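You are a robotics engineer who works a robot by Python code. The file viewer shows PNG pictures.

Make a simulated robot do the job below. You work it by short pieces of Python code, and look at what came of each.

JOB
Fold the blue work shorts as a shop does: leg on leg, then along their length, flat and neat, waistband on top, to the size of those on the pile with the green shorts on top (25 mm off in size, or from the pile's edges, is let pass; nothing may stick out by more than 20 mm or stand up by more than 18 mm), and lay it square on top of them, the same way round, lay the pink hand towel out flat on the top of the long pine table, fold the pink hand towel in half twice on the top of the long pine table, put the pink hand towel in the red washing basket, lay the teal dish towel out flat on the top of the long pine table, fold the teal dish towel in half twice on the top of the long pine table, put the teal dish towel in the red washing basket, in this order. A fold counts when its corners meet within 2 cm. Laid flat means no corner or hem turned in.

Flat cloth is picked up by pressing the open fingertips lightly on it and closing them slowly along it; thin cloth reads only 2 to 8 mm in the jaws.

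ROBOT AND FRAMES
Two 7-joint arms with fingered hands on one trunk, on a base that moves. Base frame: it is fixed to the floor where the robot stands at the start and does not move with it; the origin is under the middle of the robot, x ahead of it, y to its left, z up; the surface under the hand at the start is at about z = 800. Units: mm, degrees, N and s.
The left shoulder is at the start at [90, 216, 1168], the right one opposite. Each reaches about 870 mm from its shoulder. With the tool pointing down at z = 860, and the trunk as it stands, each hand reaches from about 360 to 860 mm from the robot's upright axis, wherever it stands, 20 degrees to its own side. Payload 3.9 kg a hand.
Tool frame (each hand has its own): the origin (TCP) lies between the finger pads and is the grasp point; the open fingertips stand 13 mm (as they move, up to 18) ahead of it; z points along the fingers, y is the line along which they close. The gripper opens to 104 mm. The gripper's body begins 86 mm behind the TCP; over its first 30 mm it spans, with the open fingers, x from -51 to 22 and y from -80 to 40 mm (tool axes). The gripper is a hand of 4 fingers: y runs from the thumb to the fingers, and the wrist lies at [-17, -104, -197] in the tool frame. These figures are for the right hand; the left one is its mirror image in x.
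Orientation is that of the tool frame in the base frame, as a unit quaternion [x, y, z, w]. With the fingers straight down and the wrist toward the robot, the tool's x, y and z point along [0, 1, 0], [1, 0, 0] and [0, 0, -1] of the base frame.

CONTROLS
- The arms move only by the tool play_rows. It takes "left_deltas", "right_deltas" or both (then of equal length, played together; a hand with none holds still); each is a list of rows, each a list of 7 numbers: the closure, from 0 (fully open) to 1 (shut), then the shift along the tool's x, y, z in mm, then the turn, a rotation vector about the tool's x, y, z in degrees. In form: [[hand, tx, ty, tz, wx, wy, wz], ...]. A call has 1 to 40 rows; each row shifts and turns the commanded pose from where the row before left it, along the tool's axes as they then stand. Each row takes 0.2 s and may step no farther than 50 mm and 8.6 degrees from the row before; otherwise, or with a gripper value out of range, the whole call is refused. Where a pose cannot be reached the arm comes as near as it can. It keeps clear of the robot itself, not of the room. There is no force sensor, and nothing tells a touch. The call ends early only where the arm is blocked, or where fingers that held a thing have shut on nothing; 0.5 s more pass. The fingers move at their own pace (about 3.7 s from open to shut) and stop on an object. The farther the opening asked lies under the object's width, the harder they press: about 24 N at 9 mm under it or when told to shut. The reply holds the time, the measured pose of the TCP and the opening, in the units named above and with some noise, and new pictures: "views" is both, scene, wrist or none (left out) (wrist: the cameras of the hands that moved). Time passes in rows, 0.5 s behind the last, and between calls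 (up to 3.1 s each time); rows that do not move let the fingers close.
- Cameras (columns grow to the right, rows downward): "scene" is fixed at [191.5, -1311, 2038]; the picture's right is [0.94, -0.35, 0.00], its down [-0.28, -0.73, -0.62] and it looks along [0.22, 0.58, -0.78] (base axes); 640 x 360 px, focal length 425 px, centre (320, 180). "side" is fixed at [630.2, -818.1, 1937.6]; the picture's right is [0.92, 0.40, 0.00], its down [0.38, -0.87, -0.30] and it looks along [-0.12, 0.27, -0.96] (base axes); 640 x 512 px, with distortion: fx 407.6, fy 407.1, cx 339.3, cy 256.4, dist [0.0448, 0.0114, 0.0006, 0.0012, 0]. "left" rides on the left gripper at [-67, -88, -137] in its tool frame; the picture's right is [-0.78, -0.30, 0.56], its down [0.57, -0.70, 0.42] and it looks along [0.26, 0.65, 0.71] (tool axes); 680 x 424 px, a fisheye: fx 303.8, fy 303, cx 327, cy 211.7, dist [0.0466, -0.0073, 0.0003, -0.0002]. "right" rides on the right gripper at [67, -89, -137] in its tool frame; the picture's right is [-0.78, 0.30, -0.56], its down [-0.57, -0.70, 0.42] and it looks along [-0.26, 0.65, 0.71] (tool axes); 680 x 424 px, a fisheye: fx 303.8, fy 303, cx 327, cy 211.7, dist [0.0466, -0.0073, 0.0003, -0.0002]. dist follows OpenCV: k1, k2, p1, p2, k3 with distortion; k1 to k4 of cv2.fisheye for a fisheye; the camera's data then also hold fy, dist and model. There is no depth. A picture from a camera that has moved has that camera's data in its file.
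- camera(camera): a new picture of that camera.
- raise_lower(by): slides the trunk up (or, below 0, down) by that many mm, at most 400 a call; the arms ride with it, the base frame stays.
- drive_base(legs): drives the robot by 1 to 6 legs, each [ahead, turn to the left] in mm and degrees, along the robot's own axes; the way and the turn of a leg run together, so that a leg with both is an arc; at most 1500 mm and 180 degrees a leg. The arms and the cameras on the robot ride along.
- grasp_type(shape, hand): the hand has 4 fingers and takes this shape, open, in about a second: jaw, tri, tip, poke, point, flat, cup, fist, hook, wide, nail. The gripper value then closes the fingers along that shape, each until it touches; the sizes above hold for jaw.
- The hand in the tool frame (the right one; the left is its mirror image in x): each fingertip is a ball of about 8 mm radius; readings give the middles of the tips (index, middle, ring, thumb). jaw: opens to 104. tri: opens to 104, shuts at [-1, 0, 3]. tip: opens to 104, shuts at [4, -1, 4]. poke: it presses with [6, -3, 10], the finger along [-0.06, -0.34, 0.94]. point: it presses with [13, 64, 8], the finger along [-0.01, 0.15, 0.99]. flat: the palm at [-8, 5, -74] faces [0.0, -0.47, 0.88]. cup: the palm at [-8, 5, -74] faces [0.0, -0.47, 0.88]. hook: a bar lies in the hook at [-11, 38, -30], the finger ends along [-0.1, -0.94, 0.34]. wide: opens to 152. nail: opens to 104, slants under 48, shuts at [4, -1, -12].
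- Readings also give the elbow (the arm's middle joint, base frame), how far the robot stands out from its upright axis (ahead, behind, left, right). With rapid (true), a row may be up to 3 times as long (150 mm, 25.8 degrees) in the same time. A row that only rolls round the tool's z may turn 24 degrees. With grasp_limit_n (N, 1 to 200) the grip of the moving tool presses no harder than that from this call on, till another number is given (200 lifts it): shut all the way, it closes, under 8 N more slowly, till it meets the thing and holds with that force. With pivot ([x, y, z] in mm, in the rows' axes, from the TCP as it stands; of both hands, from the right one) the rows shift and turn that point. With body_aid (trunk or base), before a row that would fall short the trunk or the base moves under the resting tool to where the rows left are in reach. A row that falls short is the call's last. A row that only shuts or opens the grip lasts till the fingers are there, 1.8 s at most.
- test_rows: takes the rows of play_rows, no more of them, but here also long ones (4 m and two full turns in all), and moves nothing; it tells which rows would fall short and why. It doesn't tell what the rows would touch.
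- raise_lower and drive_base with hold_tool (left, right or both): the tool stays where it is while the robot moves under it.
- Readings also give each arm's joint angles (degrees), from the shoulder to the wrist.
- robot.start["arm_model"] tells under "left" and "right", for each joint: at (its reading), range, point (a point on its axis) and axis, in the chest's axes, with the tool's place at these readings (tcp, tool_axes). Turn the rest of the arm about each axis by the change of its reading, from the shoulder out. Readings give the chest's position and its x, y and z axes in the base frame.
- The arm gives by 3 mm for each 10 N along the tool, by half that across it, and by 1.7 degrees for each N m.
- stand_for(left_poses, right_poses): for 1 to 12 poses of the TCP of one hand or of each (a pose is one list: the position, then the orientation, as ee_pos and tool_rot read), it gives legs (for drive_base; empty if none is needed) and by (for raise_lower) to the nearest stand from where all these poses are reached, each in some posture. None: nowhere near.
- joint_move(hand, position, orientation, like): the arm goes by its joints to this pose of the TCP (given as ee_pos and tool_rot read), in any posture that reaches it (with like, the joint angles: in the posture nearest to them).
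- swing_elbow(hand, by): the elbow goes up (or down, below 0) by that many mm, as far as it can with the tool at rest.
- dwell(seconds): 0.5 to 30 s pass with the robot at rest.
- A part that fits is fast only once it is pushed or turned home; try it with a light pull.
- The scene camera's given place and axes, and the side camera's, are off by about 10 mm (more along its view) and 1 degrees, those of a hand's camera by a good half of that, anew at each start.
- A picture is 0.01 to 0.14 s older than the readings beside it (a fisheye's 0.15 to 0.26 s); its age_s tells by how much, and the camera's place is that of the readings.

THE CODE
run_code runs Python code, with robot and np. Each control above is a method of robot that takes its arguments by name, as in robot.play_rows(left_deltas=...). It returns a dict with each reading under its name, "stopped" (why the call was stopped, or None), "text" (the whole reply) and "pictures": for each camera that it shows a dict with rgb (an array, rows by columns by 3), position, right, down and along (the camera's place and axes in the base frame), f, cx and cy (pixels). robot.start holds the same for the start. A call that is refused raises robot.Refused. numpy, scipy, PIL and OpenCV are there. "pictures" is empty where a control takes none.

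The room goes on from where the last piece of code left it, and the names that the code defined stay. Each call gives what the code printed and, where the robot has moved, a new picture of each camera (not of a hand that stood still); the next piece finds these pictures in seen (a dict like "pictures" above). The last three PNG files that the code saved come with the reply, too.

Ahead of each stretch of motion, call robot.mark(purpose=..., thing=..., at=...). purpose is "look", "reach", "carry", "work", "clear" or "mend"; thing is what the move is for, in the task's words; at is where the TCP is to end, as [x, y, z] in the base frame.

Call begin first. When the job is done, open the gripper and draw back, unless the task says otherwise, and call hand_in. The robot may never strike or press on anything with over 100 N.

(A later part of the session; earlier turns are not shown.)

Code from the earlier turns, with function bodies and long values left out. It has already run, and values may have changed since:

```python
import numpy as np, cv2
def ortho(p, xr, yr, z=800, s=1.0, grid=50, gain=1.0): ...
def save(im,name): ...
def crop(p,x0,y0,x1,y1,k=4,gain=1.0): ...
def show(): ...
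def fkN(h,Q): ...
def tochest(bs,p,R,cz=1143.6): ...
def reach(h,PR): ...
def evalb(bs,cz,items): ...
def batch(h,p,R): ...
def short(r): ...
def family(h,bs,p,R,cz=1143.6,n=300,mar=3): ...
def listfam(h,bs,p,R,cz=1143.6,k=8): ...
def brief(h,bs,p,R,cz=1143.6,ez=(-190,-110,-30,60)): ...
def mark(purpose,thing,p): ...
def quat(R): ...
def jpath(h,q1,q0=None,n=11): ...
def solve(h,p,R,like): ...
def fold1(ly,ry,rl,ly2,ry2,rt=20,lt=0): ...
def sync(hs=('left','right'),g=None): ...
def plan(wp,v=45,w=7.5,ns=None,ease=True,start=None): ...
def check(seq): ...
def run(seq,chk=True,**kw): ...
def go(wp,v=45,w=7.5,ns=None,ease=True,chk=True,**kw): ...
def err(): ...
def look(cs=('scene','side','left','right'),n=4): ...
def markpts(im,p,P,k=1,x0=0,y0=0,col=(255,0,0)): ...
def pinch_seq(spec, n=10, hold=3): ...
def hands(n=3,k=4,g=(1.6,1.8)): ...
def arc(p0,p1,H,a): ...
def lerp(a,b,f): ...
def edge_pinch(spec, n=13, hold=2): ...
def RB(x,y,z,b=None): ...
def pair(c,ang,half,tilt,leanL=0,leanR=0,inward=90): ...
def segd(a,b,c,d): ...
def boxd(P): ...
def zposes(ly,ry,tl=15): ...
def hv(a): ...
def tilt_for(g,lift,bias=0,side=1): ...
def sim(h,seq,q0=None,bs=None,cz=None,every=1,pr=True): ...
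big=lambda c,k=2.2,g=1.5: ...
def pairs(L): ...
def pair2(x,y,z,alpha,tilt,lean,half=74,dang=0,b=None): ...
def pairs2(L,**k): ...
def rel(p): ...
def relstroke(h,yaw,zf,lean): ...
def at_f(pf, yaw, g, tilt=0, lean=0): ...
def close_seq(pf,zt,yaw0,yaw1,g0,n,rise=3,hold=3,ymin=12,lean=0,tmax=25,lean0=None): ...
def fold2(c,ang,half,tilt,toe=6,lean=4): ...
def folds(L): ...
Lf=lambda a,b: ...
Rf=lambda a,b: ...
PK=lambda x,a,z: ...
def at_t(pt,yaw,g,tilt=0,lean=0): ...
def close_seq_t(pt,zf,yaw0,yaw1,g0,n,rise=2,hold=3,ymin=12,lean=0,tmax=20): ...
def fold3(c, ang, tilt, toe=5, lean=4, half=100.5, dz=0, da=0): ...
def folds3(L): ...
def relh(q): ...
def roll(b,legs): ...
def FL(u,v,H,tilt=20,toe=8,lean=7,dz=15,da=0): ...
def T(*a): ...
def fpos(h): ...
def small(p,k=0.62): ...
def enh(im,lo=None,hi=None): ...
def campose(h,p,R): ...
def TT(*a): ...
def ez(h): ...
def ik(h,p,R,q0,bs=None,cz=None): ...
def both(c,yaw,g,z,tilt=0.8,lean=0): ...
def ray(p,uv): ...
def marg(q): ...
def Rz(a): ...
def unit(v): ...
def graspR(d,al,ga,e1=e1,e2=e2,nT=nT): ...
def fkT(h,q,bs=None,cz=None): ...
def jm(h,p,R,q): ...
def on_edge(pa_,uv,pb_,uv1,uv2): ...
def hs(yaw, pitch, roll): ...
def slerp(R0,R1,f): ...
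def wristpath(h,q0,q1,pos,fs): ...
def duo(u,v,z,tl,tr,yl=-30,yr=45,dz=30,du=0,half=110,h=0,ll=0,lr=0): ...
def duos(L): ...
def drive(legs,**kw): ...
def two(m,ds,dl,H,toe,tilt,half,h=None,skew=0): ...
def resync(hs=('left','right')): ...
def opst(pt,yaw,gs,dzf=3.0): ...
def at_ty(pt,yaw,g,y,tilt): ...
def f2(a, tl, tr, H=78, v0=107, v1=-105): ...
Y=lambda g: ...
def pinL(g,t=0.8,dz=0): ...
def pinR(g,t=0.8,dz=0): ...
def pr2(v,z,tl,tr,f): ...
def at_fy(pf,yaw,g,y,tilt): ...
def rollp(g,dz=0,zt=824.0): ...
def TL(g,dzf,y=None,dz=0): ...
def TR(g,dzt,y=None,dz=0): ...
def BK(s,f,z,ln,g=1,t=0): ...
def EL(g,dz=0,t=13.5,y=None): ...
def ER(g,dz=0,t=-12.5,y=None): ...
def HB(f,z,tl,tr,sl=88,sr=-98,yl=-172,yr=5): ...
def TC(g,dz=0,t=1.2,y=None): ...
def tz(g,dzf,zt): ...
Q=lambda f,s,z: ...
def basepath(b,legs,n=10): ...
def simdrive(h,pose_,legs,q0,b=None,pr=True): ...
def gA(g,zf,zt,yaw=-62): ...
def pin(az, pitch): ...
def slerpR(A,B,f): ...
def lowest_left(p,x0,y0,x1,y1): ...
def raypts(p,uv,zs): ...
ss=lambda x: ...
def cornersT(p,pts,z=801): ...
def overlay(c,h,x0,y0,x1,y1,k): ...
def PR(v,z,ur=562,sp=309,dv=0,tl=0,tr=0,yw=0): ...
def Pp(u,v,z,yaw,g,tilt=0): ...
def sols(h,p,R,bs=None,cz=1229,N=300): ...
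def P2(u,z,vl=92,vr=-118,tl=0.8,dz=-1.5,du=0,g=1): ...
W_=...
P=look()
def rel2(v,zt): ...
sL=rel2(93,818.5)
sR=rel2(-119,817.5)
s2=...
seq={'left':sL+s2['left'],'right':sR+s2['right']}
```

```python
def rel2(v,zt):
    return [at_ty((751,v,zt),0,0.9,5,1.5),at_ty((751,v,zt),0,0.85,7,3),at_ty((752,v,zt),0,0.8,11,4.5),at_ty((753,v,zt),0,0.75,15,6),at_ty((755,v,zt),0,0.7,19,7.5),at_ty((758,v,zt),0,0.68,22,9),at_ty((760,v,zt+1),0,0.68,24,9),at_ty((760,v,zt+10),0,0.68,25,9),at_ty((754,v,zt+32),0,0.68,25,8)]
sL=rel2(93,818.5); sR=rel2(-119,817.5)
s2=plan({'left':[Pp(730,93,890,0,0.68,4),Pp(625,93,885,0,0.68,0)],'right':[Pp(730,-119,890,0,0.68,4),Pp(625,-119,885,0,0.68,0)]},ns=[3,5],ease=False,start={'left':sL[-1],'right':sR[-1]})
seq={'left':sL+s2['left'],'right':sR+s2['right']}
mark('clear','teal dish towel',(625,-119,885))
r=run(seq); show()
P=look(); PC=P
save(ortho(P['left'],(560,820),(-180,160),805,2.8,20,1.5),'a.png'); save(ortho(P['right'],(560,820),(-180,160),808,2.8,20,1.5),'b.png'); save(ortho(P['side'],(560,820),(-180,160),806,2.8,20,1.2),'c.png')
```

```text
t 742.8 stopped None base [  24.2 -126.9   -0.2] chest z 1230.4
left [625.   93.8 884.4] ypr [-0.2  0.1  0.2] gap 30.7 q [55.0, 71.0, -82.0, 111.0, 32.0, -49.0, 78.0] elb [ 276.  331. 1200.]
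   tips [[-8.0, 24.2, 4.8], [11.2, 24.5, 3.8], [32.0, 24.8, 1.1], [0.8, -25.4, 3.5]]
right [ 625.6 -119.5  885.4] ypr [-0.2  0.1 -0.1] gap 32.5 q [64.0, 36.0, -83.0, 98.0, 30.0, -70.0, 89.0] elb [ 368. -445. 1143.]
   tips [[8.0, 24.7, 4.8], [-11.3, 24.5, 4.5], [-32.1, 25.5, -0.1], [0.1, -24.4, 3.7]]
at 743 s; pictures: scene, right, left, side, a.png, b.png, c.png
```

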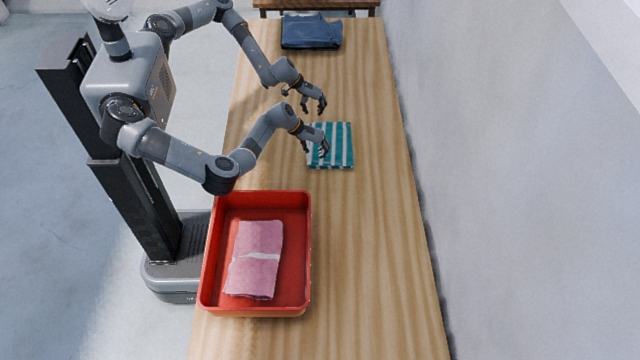

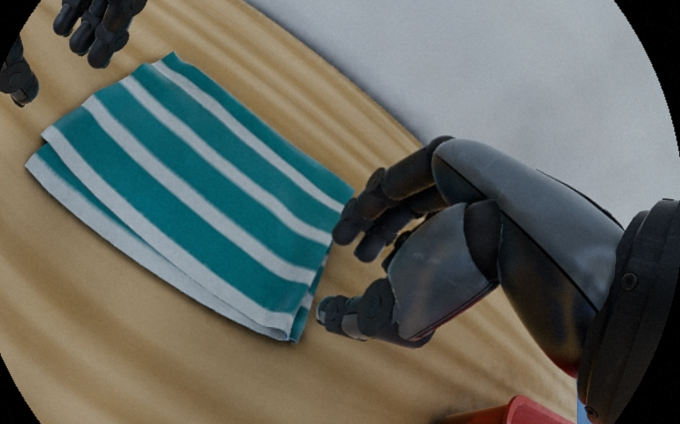

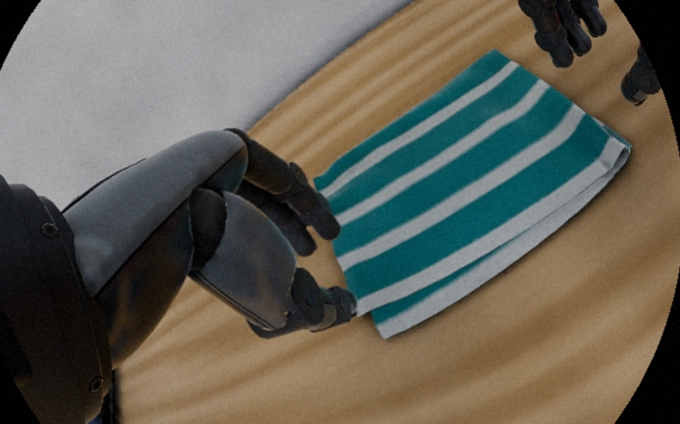

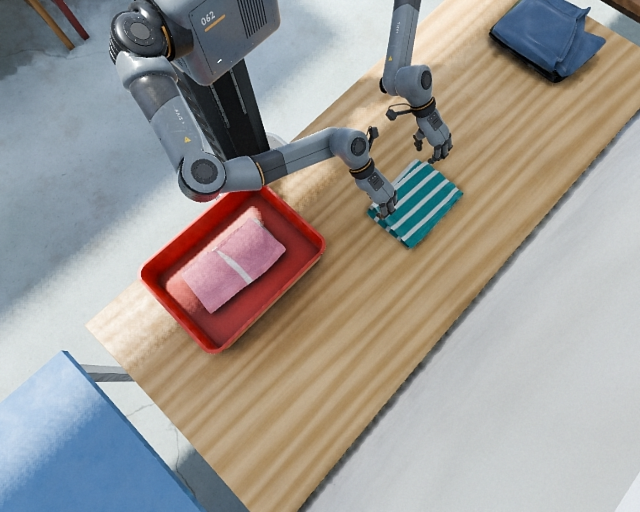

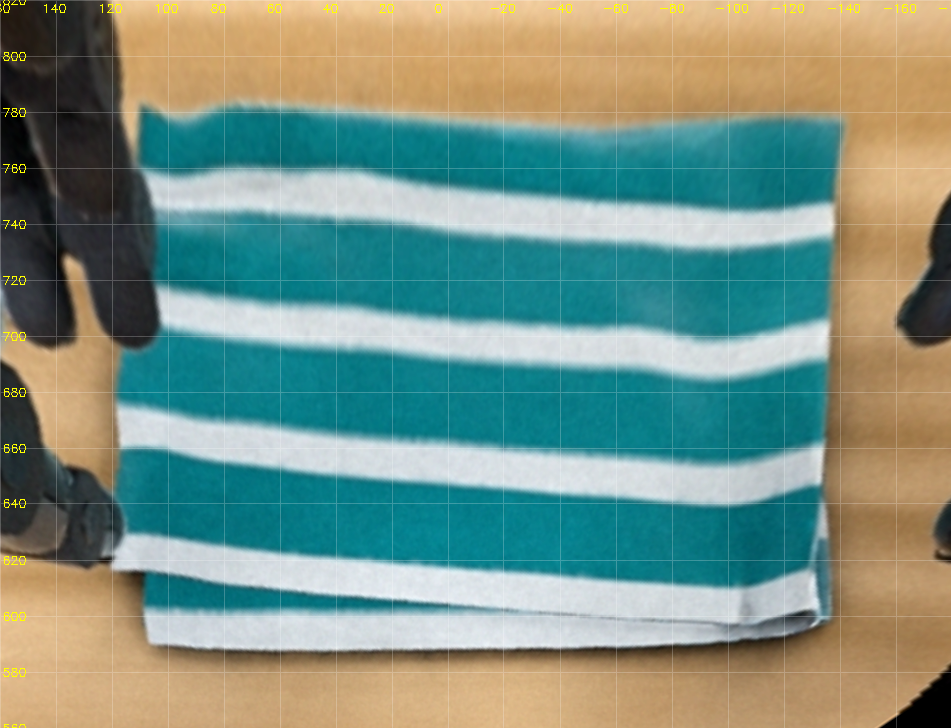

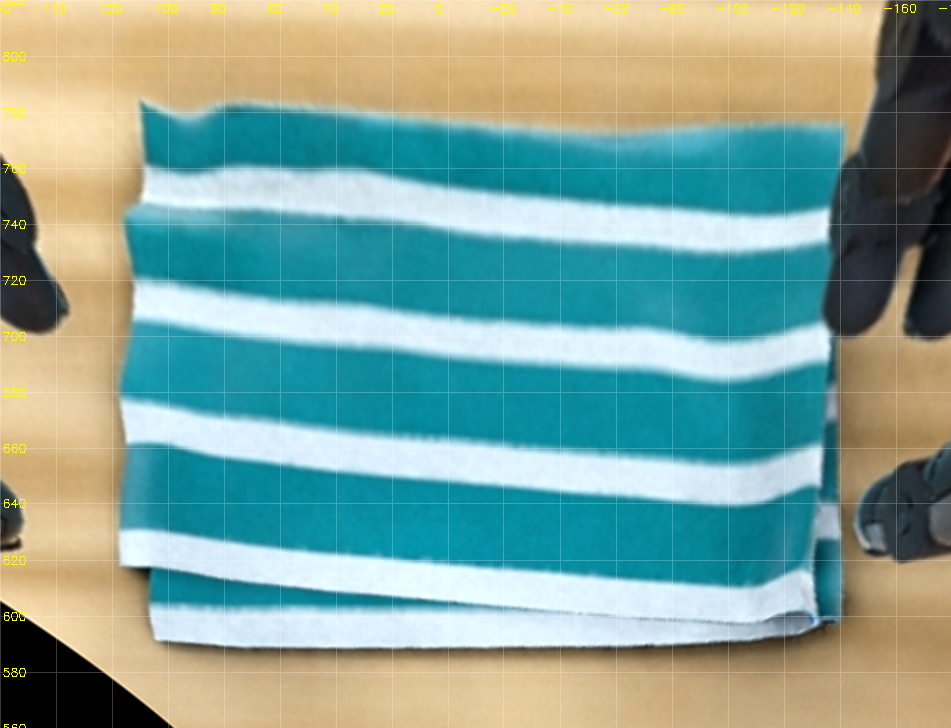

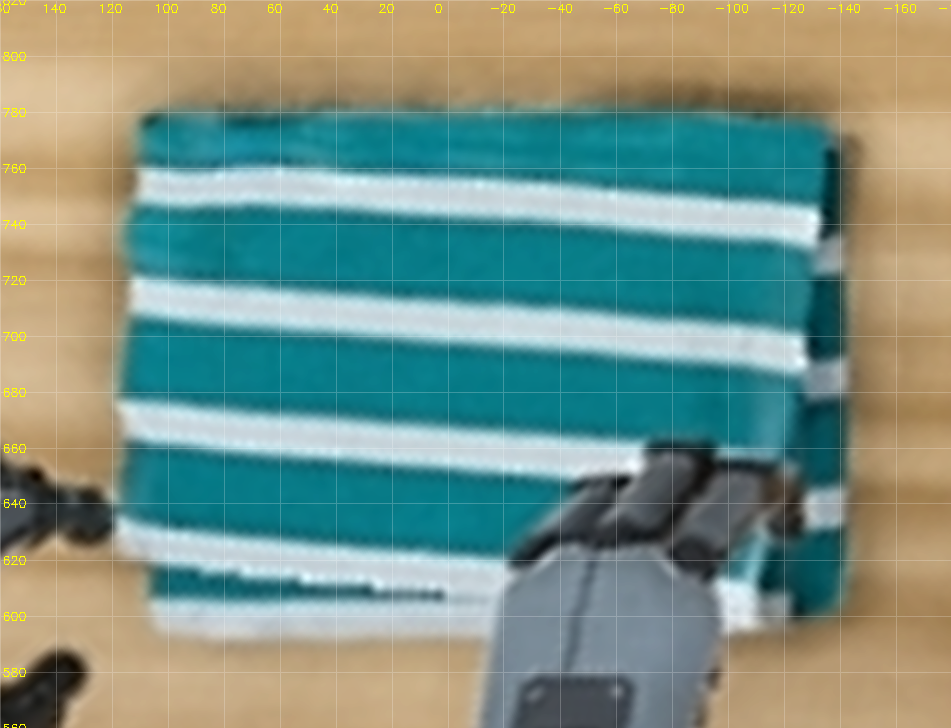

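```python
save(crop(P['left'],330,270,470,350,7,1.8),'a.png'); save(crop(P['right'],15,105,125,225,8,1.8),'b.png'); save(crop(P['left'],560,100,650,210,9,1.8),'c.png')
for a,b in [((356,316),(41,134)),((385,338),(25,165)),((626,147),(289,334)),((632,147),(299,342)),((313,178),(173,51))]:
    print(TT((P['left'],a),(P['right'],b)))
```

```text
(array([622.2, 124.7, 796.4]), array([1., 1.]))
(array([591.4, 105.7, 805.1]), array([1.2, 1.2]))
(array([ 602.6, -134. ,  802.2]), array([0.6, 0.6]))
(array([ 605.9, -153.2,  782.6]), array([1.2, 1.2]))
(array([780.6, 108.3, 808.1]), array([1.5, 1.5]))
at 743 s; pictures: a.png, b.png, c.png
```

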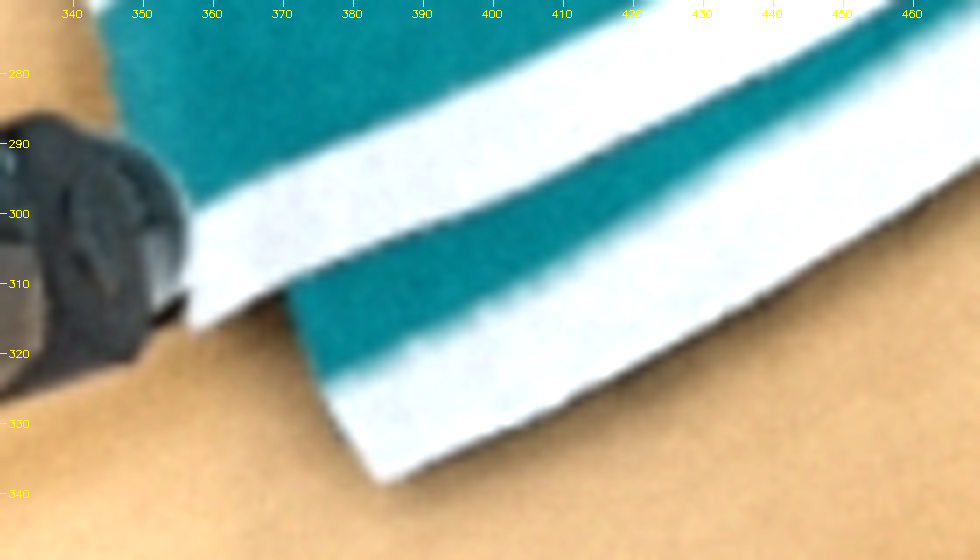

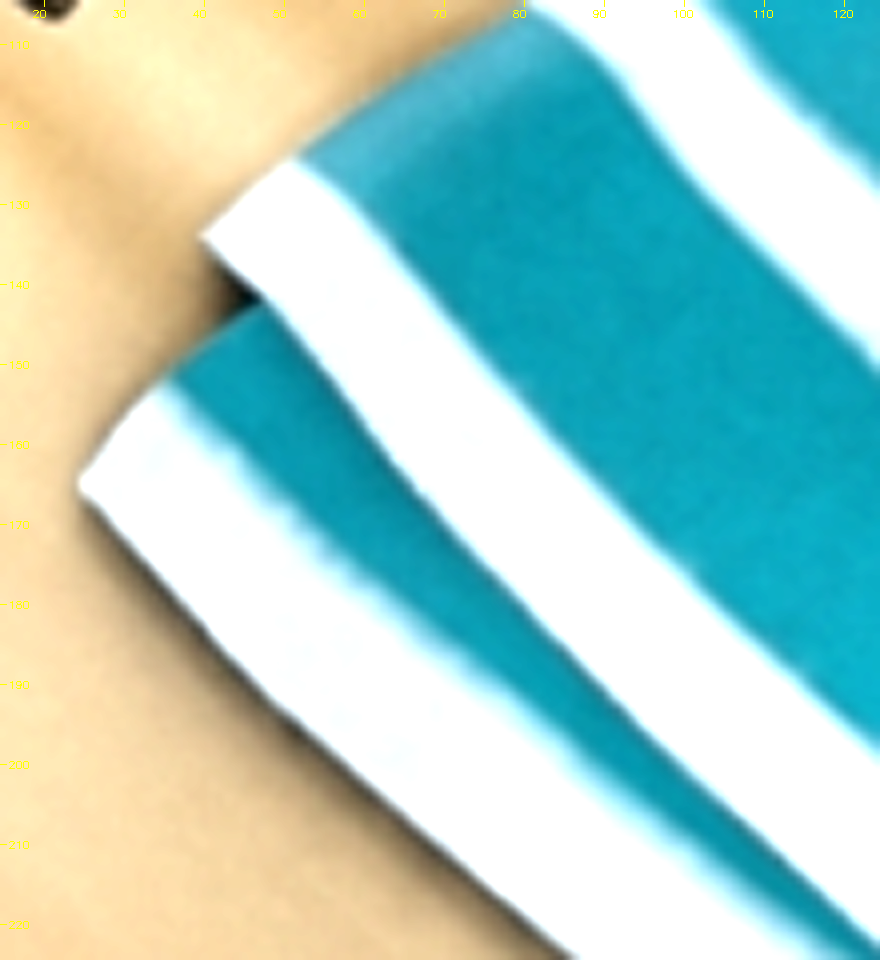

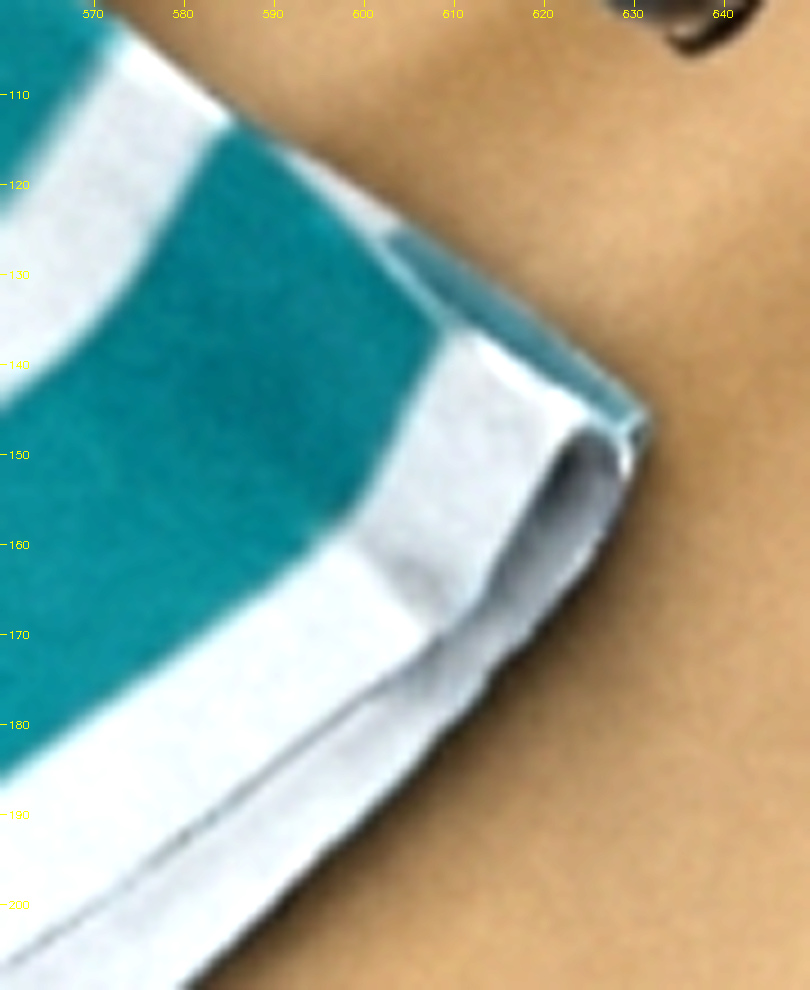

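```python
pinL_=np.array([596.5,96.]); dR=np.array([624.,-96.])
mark('mend','teal dish towel',(600,-96,815))
def Lp(z,du=0,dv=0): return at_t((pinL_[0]+du,pinL_[1]+dv,z),-20,0.68,14)
def Rp(z,du=0,dv=0): return at_f((dR[0]+du,dR[1]+dv,z),0,0.68,0)
seq=plan({'left':[Lp(850,0,3),Lp(826),Lp(818)],'right':[Rp(855,8,-10),Rp(830),Rp(822)]},ns=[4,2,2],ease=False)
r=run(seq); err()
P=look()
save(ortho(P['left'],(560,700),(20,160),803.5,6,10,1.5),'a.png'); save(ortho(P['right'],(560,700),(-170,-30),809,6,10,1.5),'b.png')
```

```text
left cmd [618.9  87.9 827.2] g 0.68 err [ 0.5  0.9 -0.5] rot [ 0.2  0.1 -0. ] gap 30.7 
    tipsT [[639.8, 72.8, 827.8], [646.4, 90.9, 828.9], [653.2, 110.5, 831.6], [597.3, 97.6, 817.3]] 
    tool [[-8.0, 24.2, 4.8], [11.2, 24.5, 3.8], [32.0, 24.8, 1.1], [0.8, -25.4, 3.5]]
right cmd [598.7 -96.  825.8] g 0.68 err [-0.5  0.4  0.8] rot [0.  0.  0.2] gap 32.5 
    tipsT [[622.9, -87.7, 821.8], [622.7, -107.0, 822.1], [623.6, -127.8, 826.7], [573.8, -95.4, 822.9]] 
    tool [[8.0, 24.7, 4.8], [-11.3, 24.5, 4.5], [-32.1, 25.5, -0.1], [0.1, -24.4, 3.7]]
at 745 s; pictures: scene, right, left, side, a.png, b.png
```

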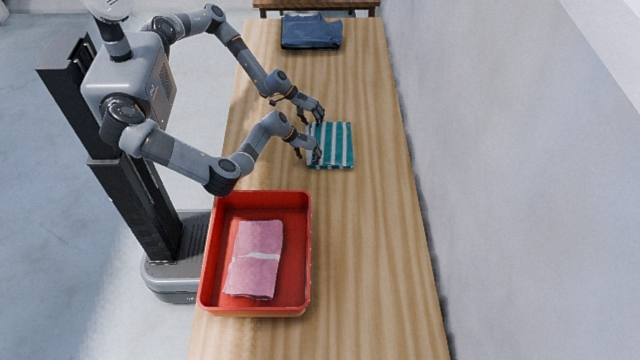

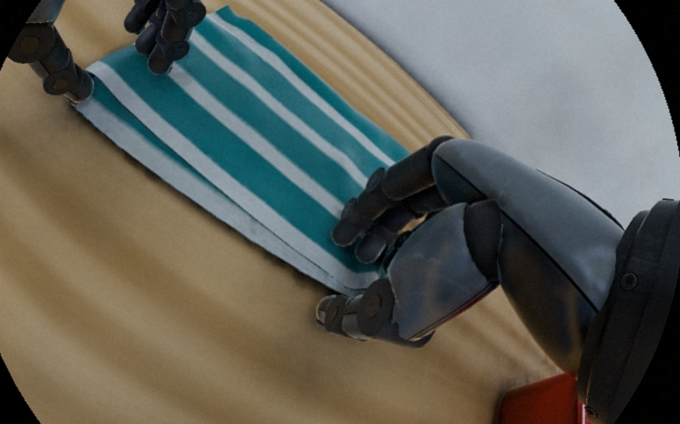

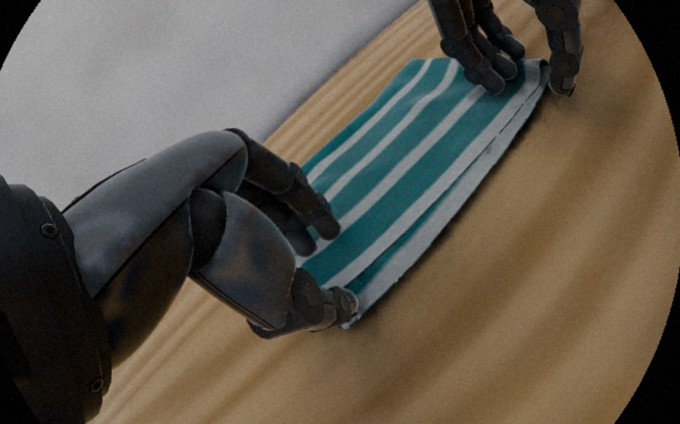

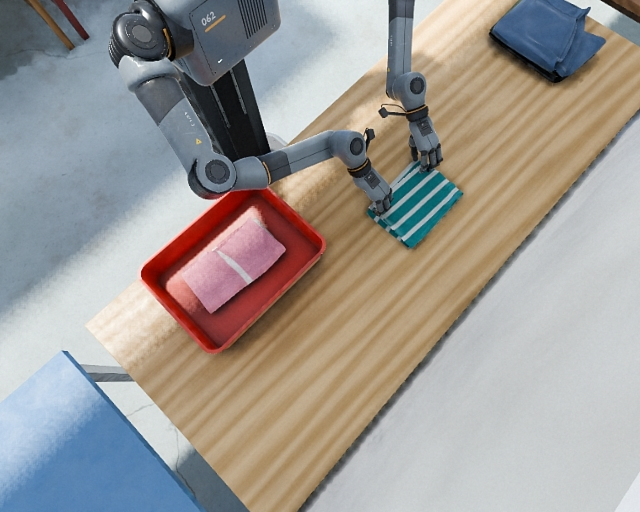

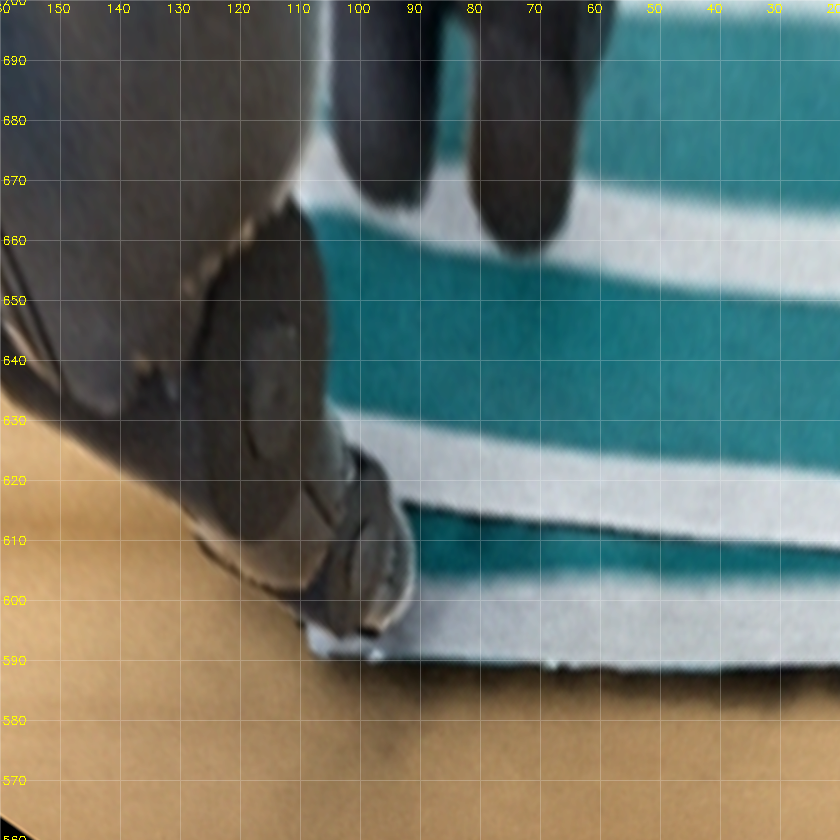

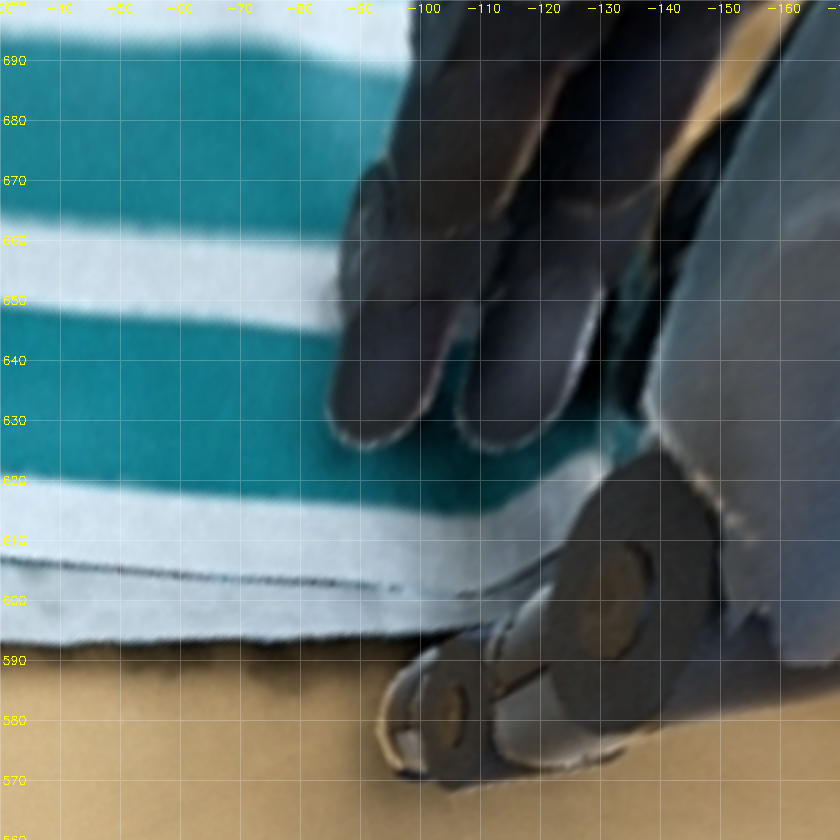

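```python
P=look(('left','right'),8)
save(crop(P['left'],330,255,430,340,10,1.6),'a.png'); save(crop(P['left'],420,130,540,270,7,1.6),'b.png'); save(crop(P['right'],60,80,180,180,8,1.6),'c.png')
```

```text
at 745 s; pictures: a.png, b.png, c.png
```

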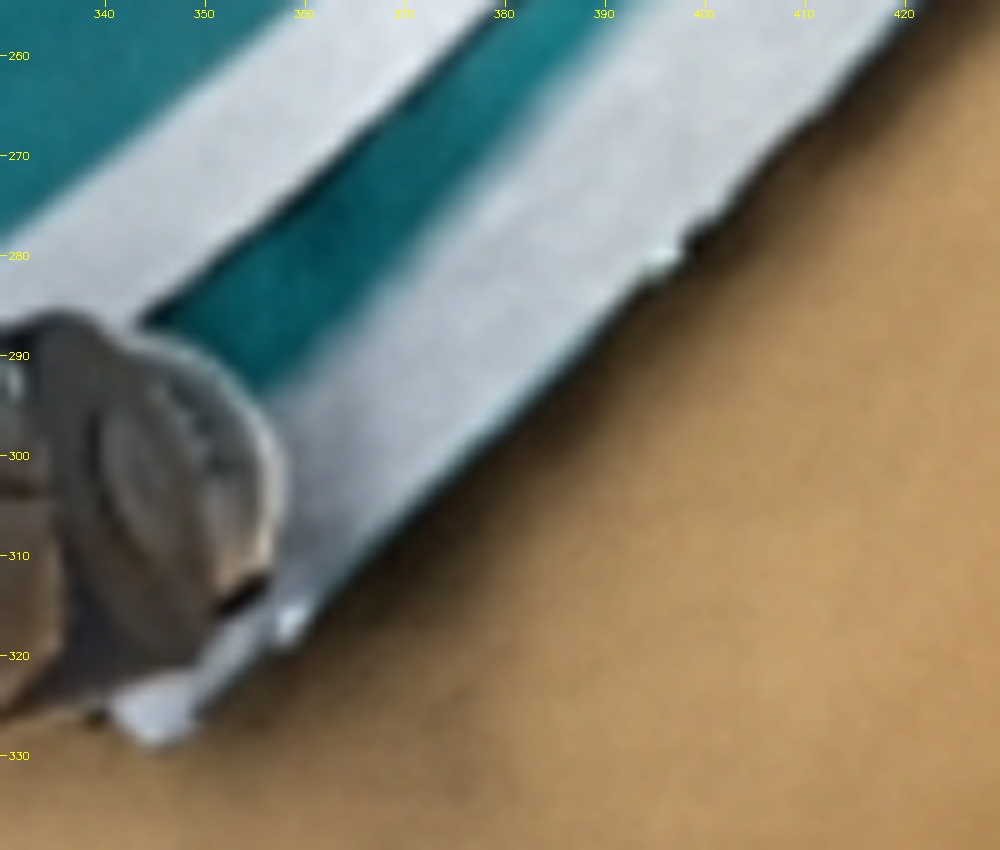

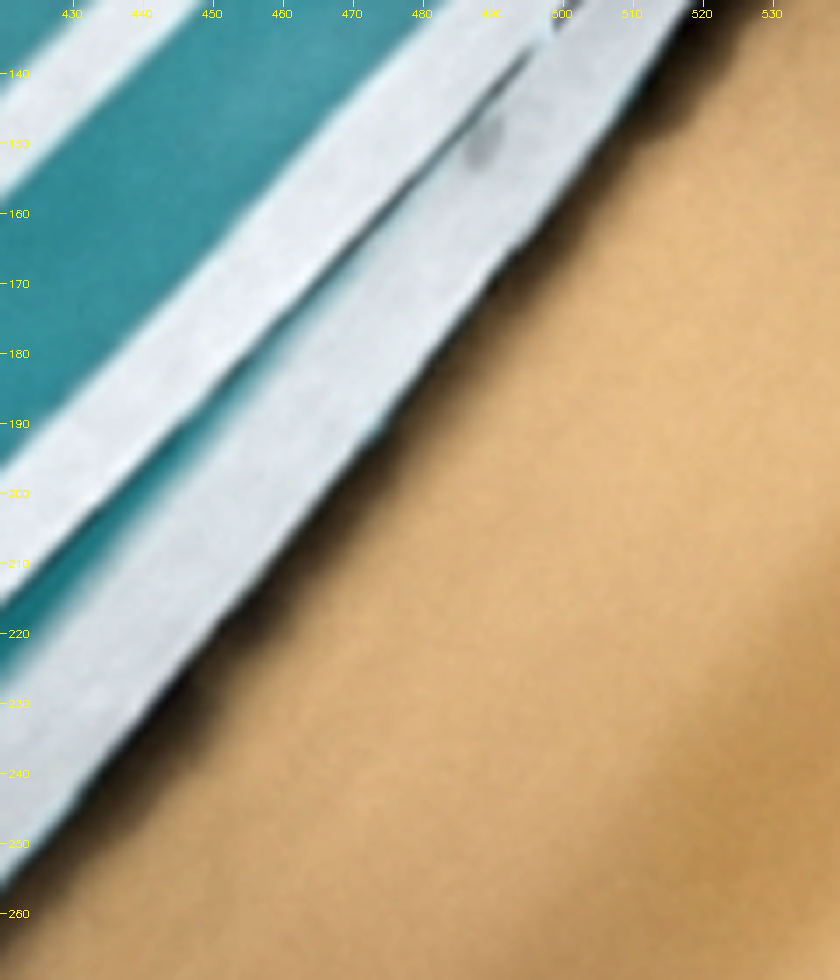

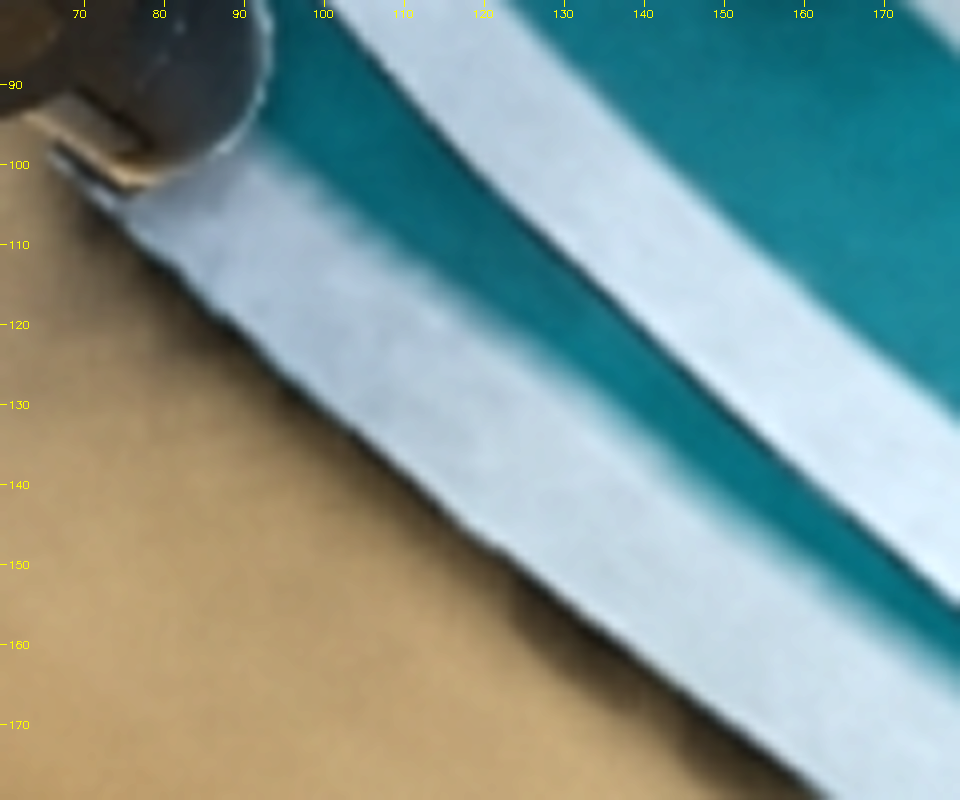

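```python
pinL_=np.array([596.0,95.])
seq=plan({'left':[Lp(809.2)],'right':[Rp(811.2)]},ns=[3],ease=False)
r=run(seq); err()
```

```text
left cmd [618.4  86.9 818.4] g 0.68 err [0.3 0.8 0.6] rot [0.3 0.2 0.1] gap 31.0 
    tipsT [[639.0, 71.7, 820.0], [645.7, 89.7, 821.1], [652.5, 109.3, 823.9], [596.5, 96.6, 809.6]] 
    tool [[-8.0, 24.2, 4.8], [11.2, 24.5, 3.8], [32.0, 24.8, 1.1], [0.8, -25.4, 3.5]]
right cmd [598.7 -96.  815. ] g 0.68 err [0.  0.3 2.5] rot [-0.1 -0.1  0.2] gap 32.8 
    tipsT [[623.9, -86.3, 813.8], [623.2, -107.1, 813.1], [624.1, -127.9, 817.7], [574.3, -95.6, 813.8]] 
    tool [[9.5, 25.2, 3.7], [-11.3, 24.5, 4.5], [-32.1, 25.5, -0.1], [0.1, -24.4, 3.7]]
at 746 s; pictures: scene, right, left, side
```

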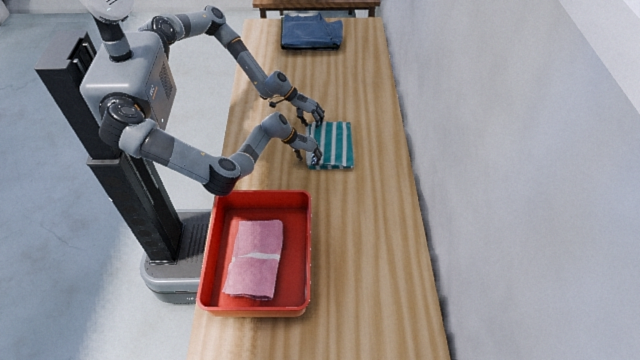

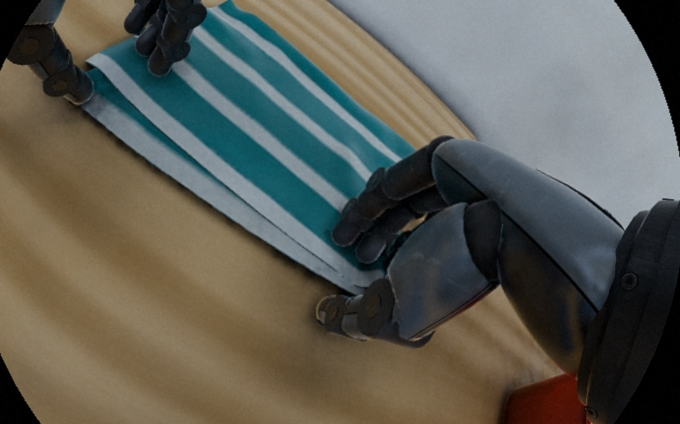

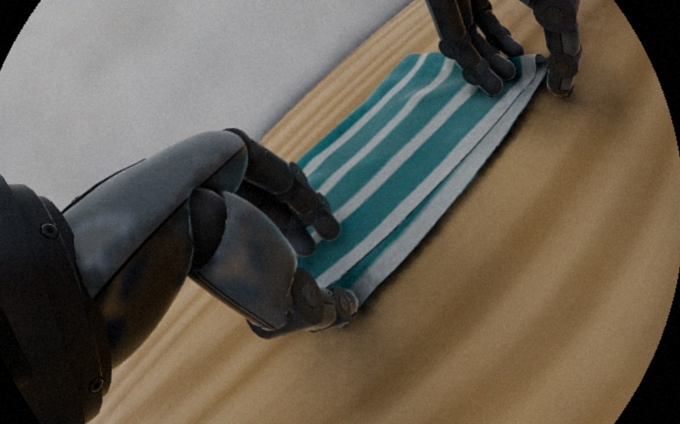

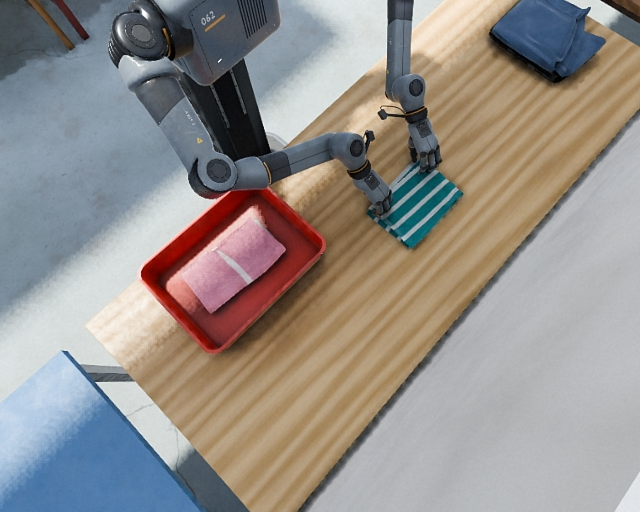

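```python
sL=[Lp(808.3),Lp(807.5)]+[Lp(807.5)]*5
sR=[Rp(811.4),Rp(811.6)]+[Rp(811.6,0,-d) for d in (2,4.5,7,9.5,11.5)]
r=run({'left':sL,'right':sR}); err()
P=look()
save(ortho(P['left'],(560,820),(-180,160),805,2.8,20,1.5),'a.png'); save(ortho(P['right'],(560,820),(-180,160),809,2.8,20,1.5),'b.png'); save(ortho(P['side'],(560,820),(-180,160),806,2.8,20,1.2),'c.png')
```

```text
left cmd [618.4  86.9 816.7] g 0.68 err [0.2 0.5 1.8] rot [0.3 0.2 0.1] gap 32.2 
    tipsT [[639.0, 71.4, 819.5], [645.6, 89.5, 820.6], [652.4, 109.1, 823.4], [596.5, 96.4, 809.1]] 
    tool [[-8.0, 24.2, 4.8], [11.2, 24.5, 3.8], [32.0, 24.8, 1.1], [0.8, -25.4, 3.5]]
right cmd [ 598.7 -107.5  815.4] g 0.68 err [-0.2  0.7  2.1] rot [-0.1  0.1  0.1] gap 33.6 
    tipsT [[622.4, -97.8, 813.8], [623.2, -118.1, 813.4], [623.9, -139.0, 817.6], [574.1, -106.7, 813.8]] 
    tool [[9.1, 23.9, 3.7], [-11.2, 24.7, 4.1], [-32.1, 25.5, -0.1], [0.1, -24.4, 3.7]]
at 748 s; pictures: scene, right, side, a.png, b.png, c.png
```

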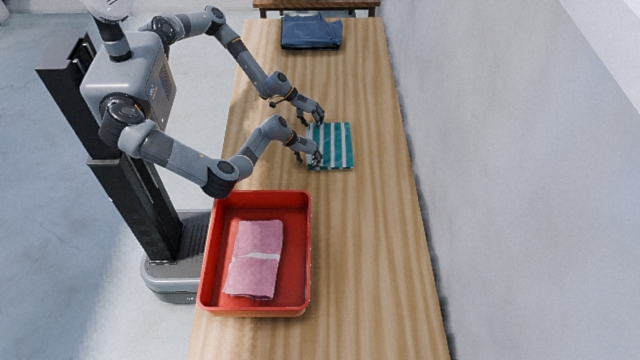

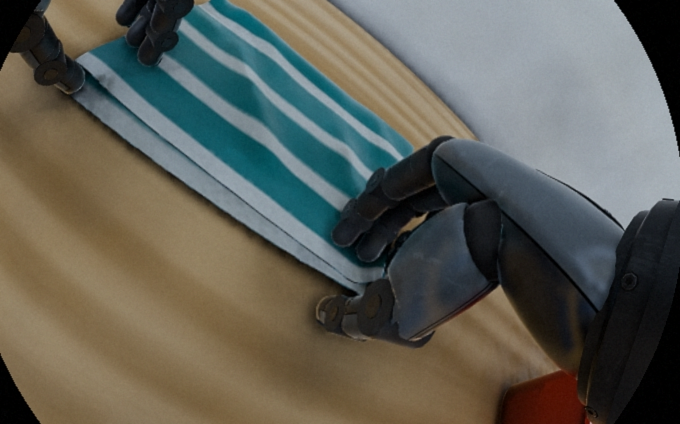

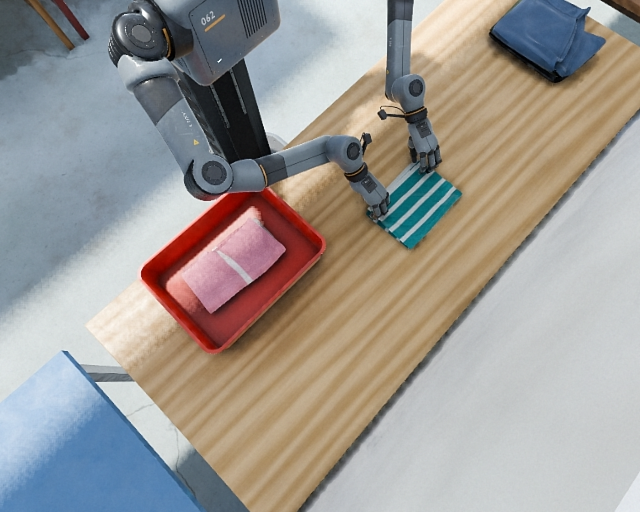

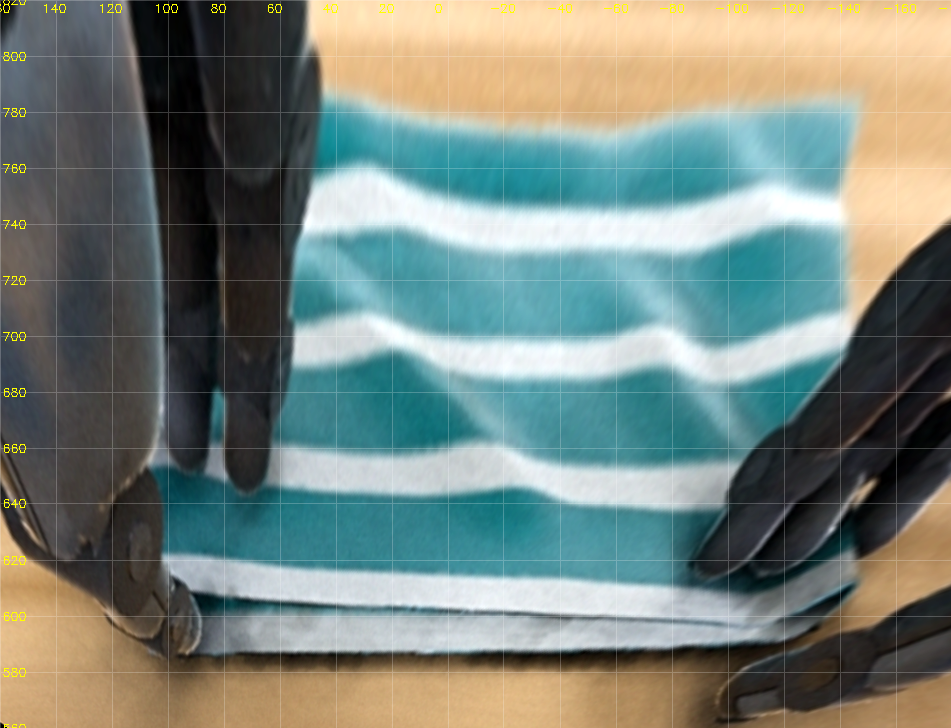

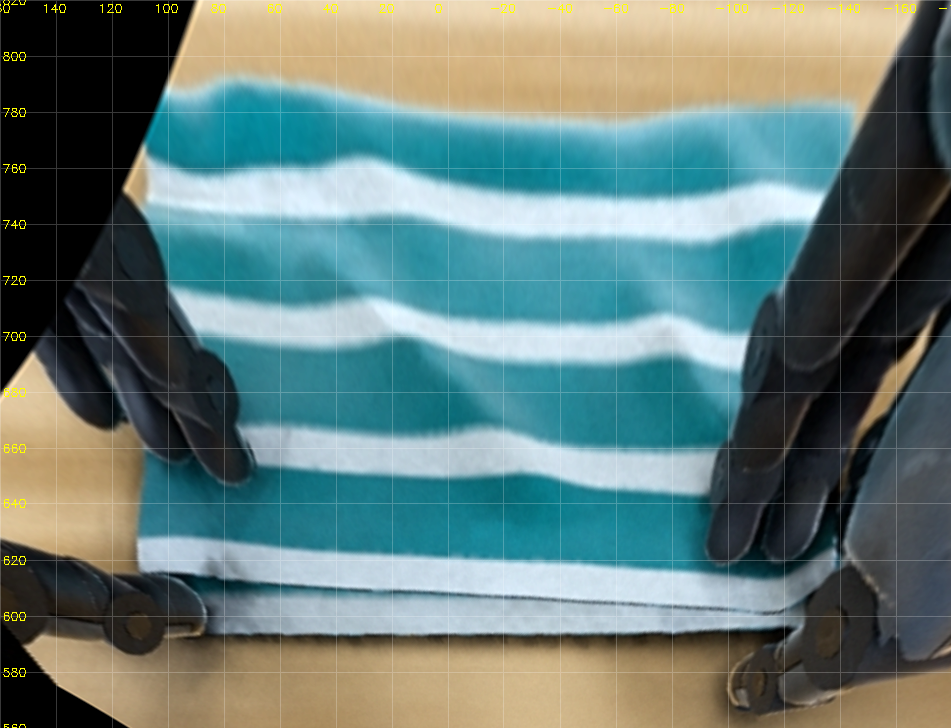

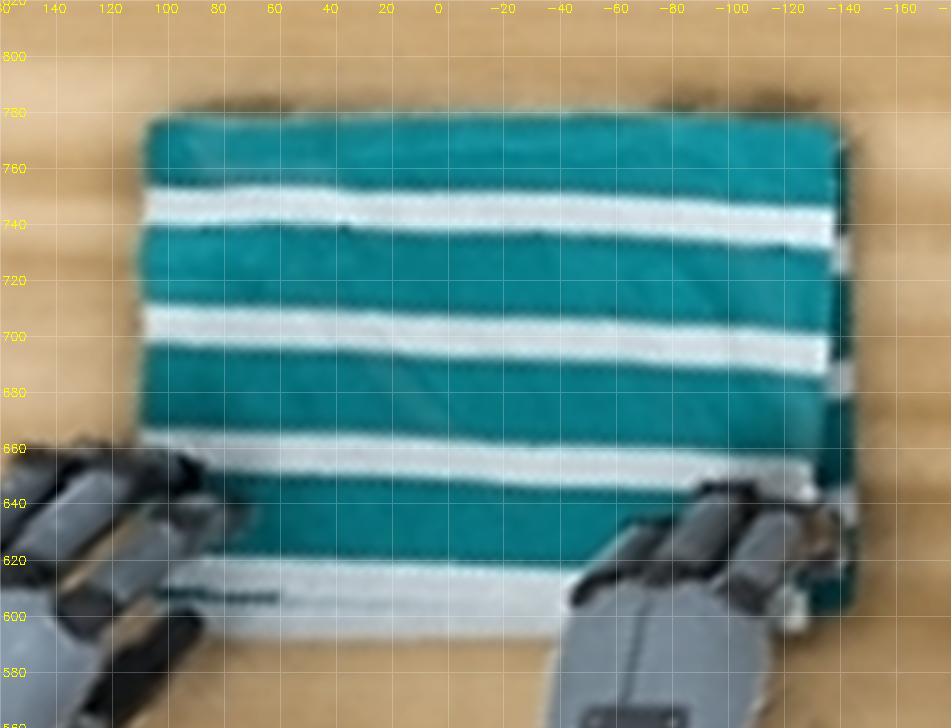

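```python
sR=[Rp(811.6,0,-d) for d in (13.5,16,18.5)]
r=run({'right':sR}); err()
P=look()
save(ortho(P['left'],(560,820),(-180,160),805,2.8,20,1.5),'a.png'); save(ortho(P['right'],(560,820),(-180,160),809,2.8,20,1.5),'b.png'); save(ortho(P['side'],(560,820),(-180,160),806,2.8,20,1.2),'c.png')
```

```text
left cmd [618.4  86.9 816.7] g 0.68 err [0.4 0.6 1.6] rot [0.3 0.2 0.1] gap 33.3 
    tipsT [[639.2, 71.5, 819.3], [645.8, 89.5, 820.4], [652.6, 109.2, 823.2], [596.7, 96.4, 808.9]] 
    tool [[-8.0, 24.2, 4.8], [11.2, 24.5, 3.8], [32.0, 24.8, 1.1], [0.8, -25.4, 3.5]]
right cmd [ 598.7 -114.5  815.4] g 0.68 err [-0.2 -0.   2. ] rot [-0.1  0.1  0.1] gap 33.1 
    tipsT [[623.0, -105.1, 813.2], [621.8, -125.2, 813.9], [623.9, -146.7, 817.5], [574.1, -114.3, 813.7]] 
    tool [[9.5, 24.5, 4.2], [-10.7, 23.4, 3.5], [-32.1, 25.5, -0.1], [0.1, -24.4, 3.7]]
at 749 s; pictures: scene, right, side, a.png, b.png, c.png
```

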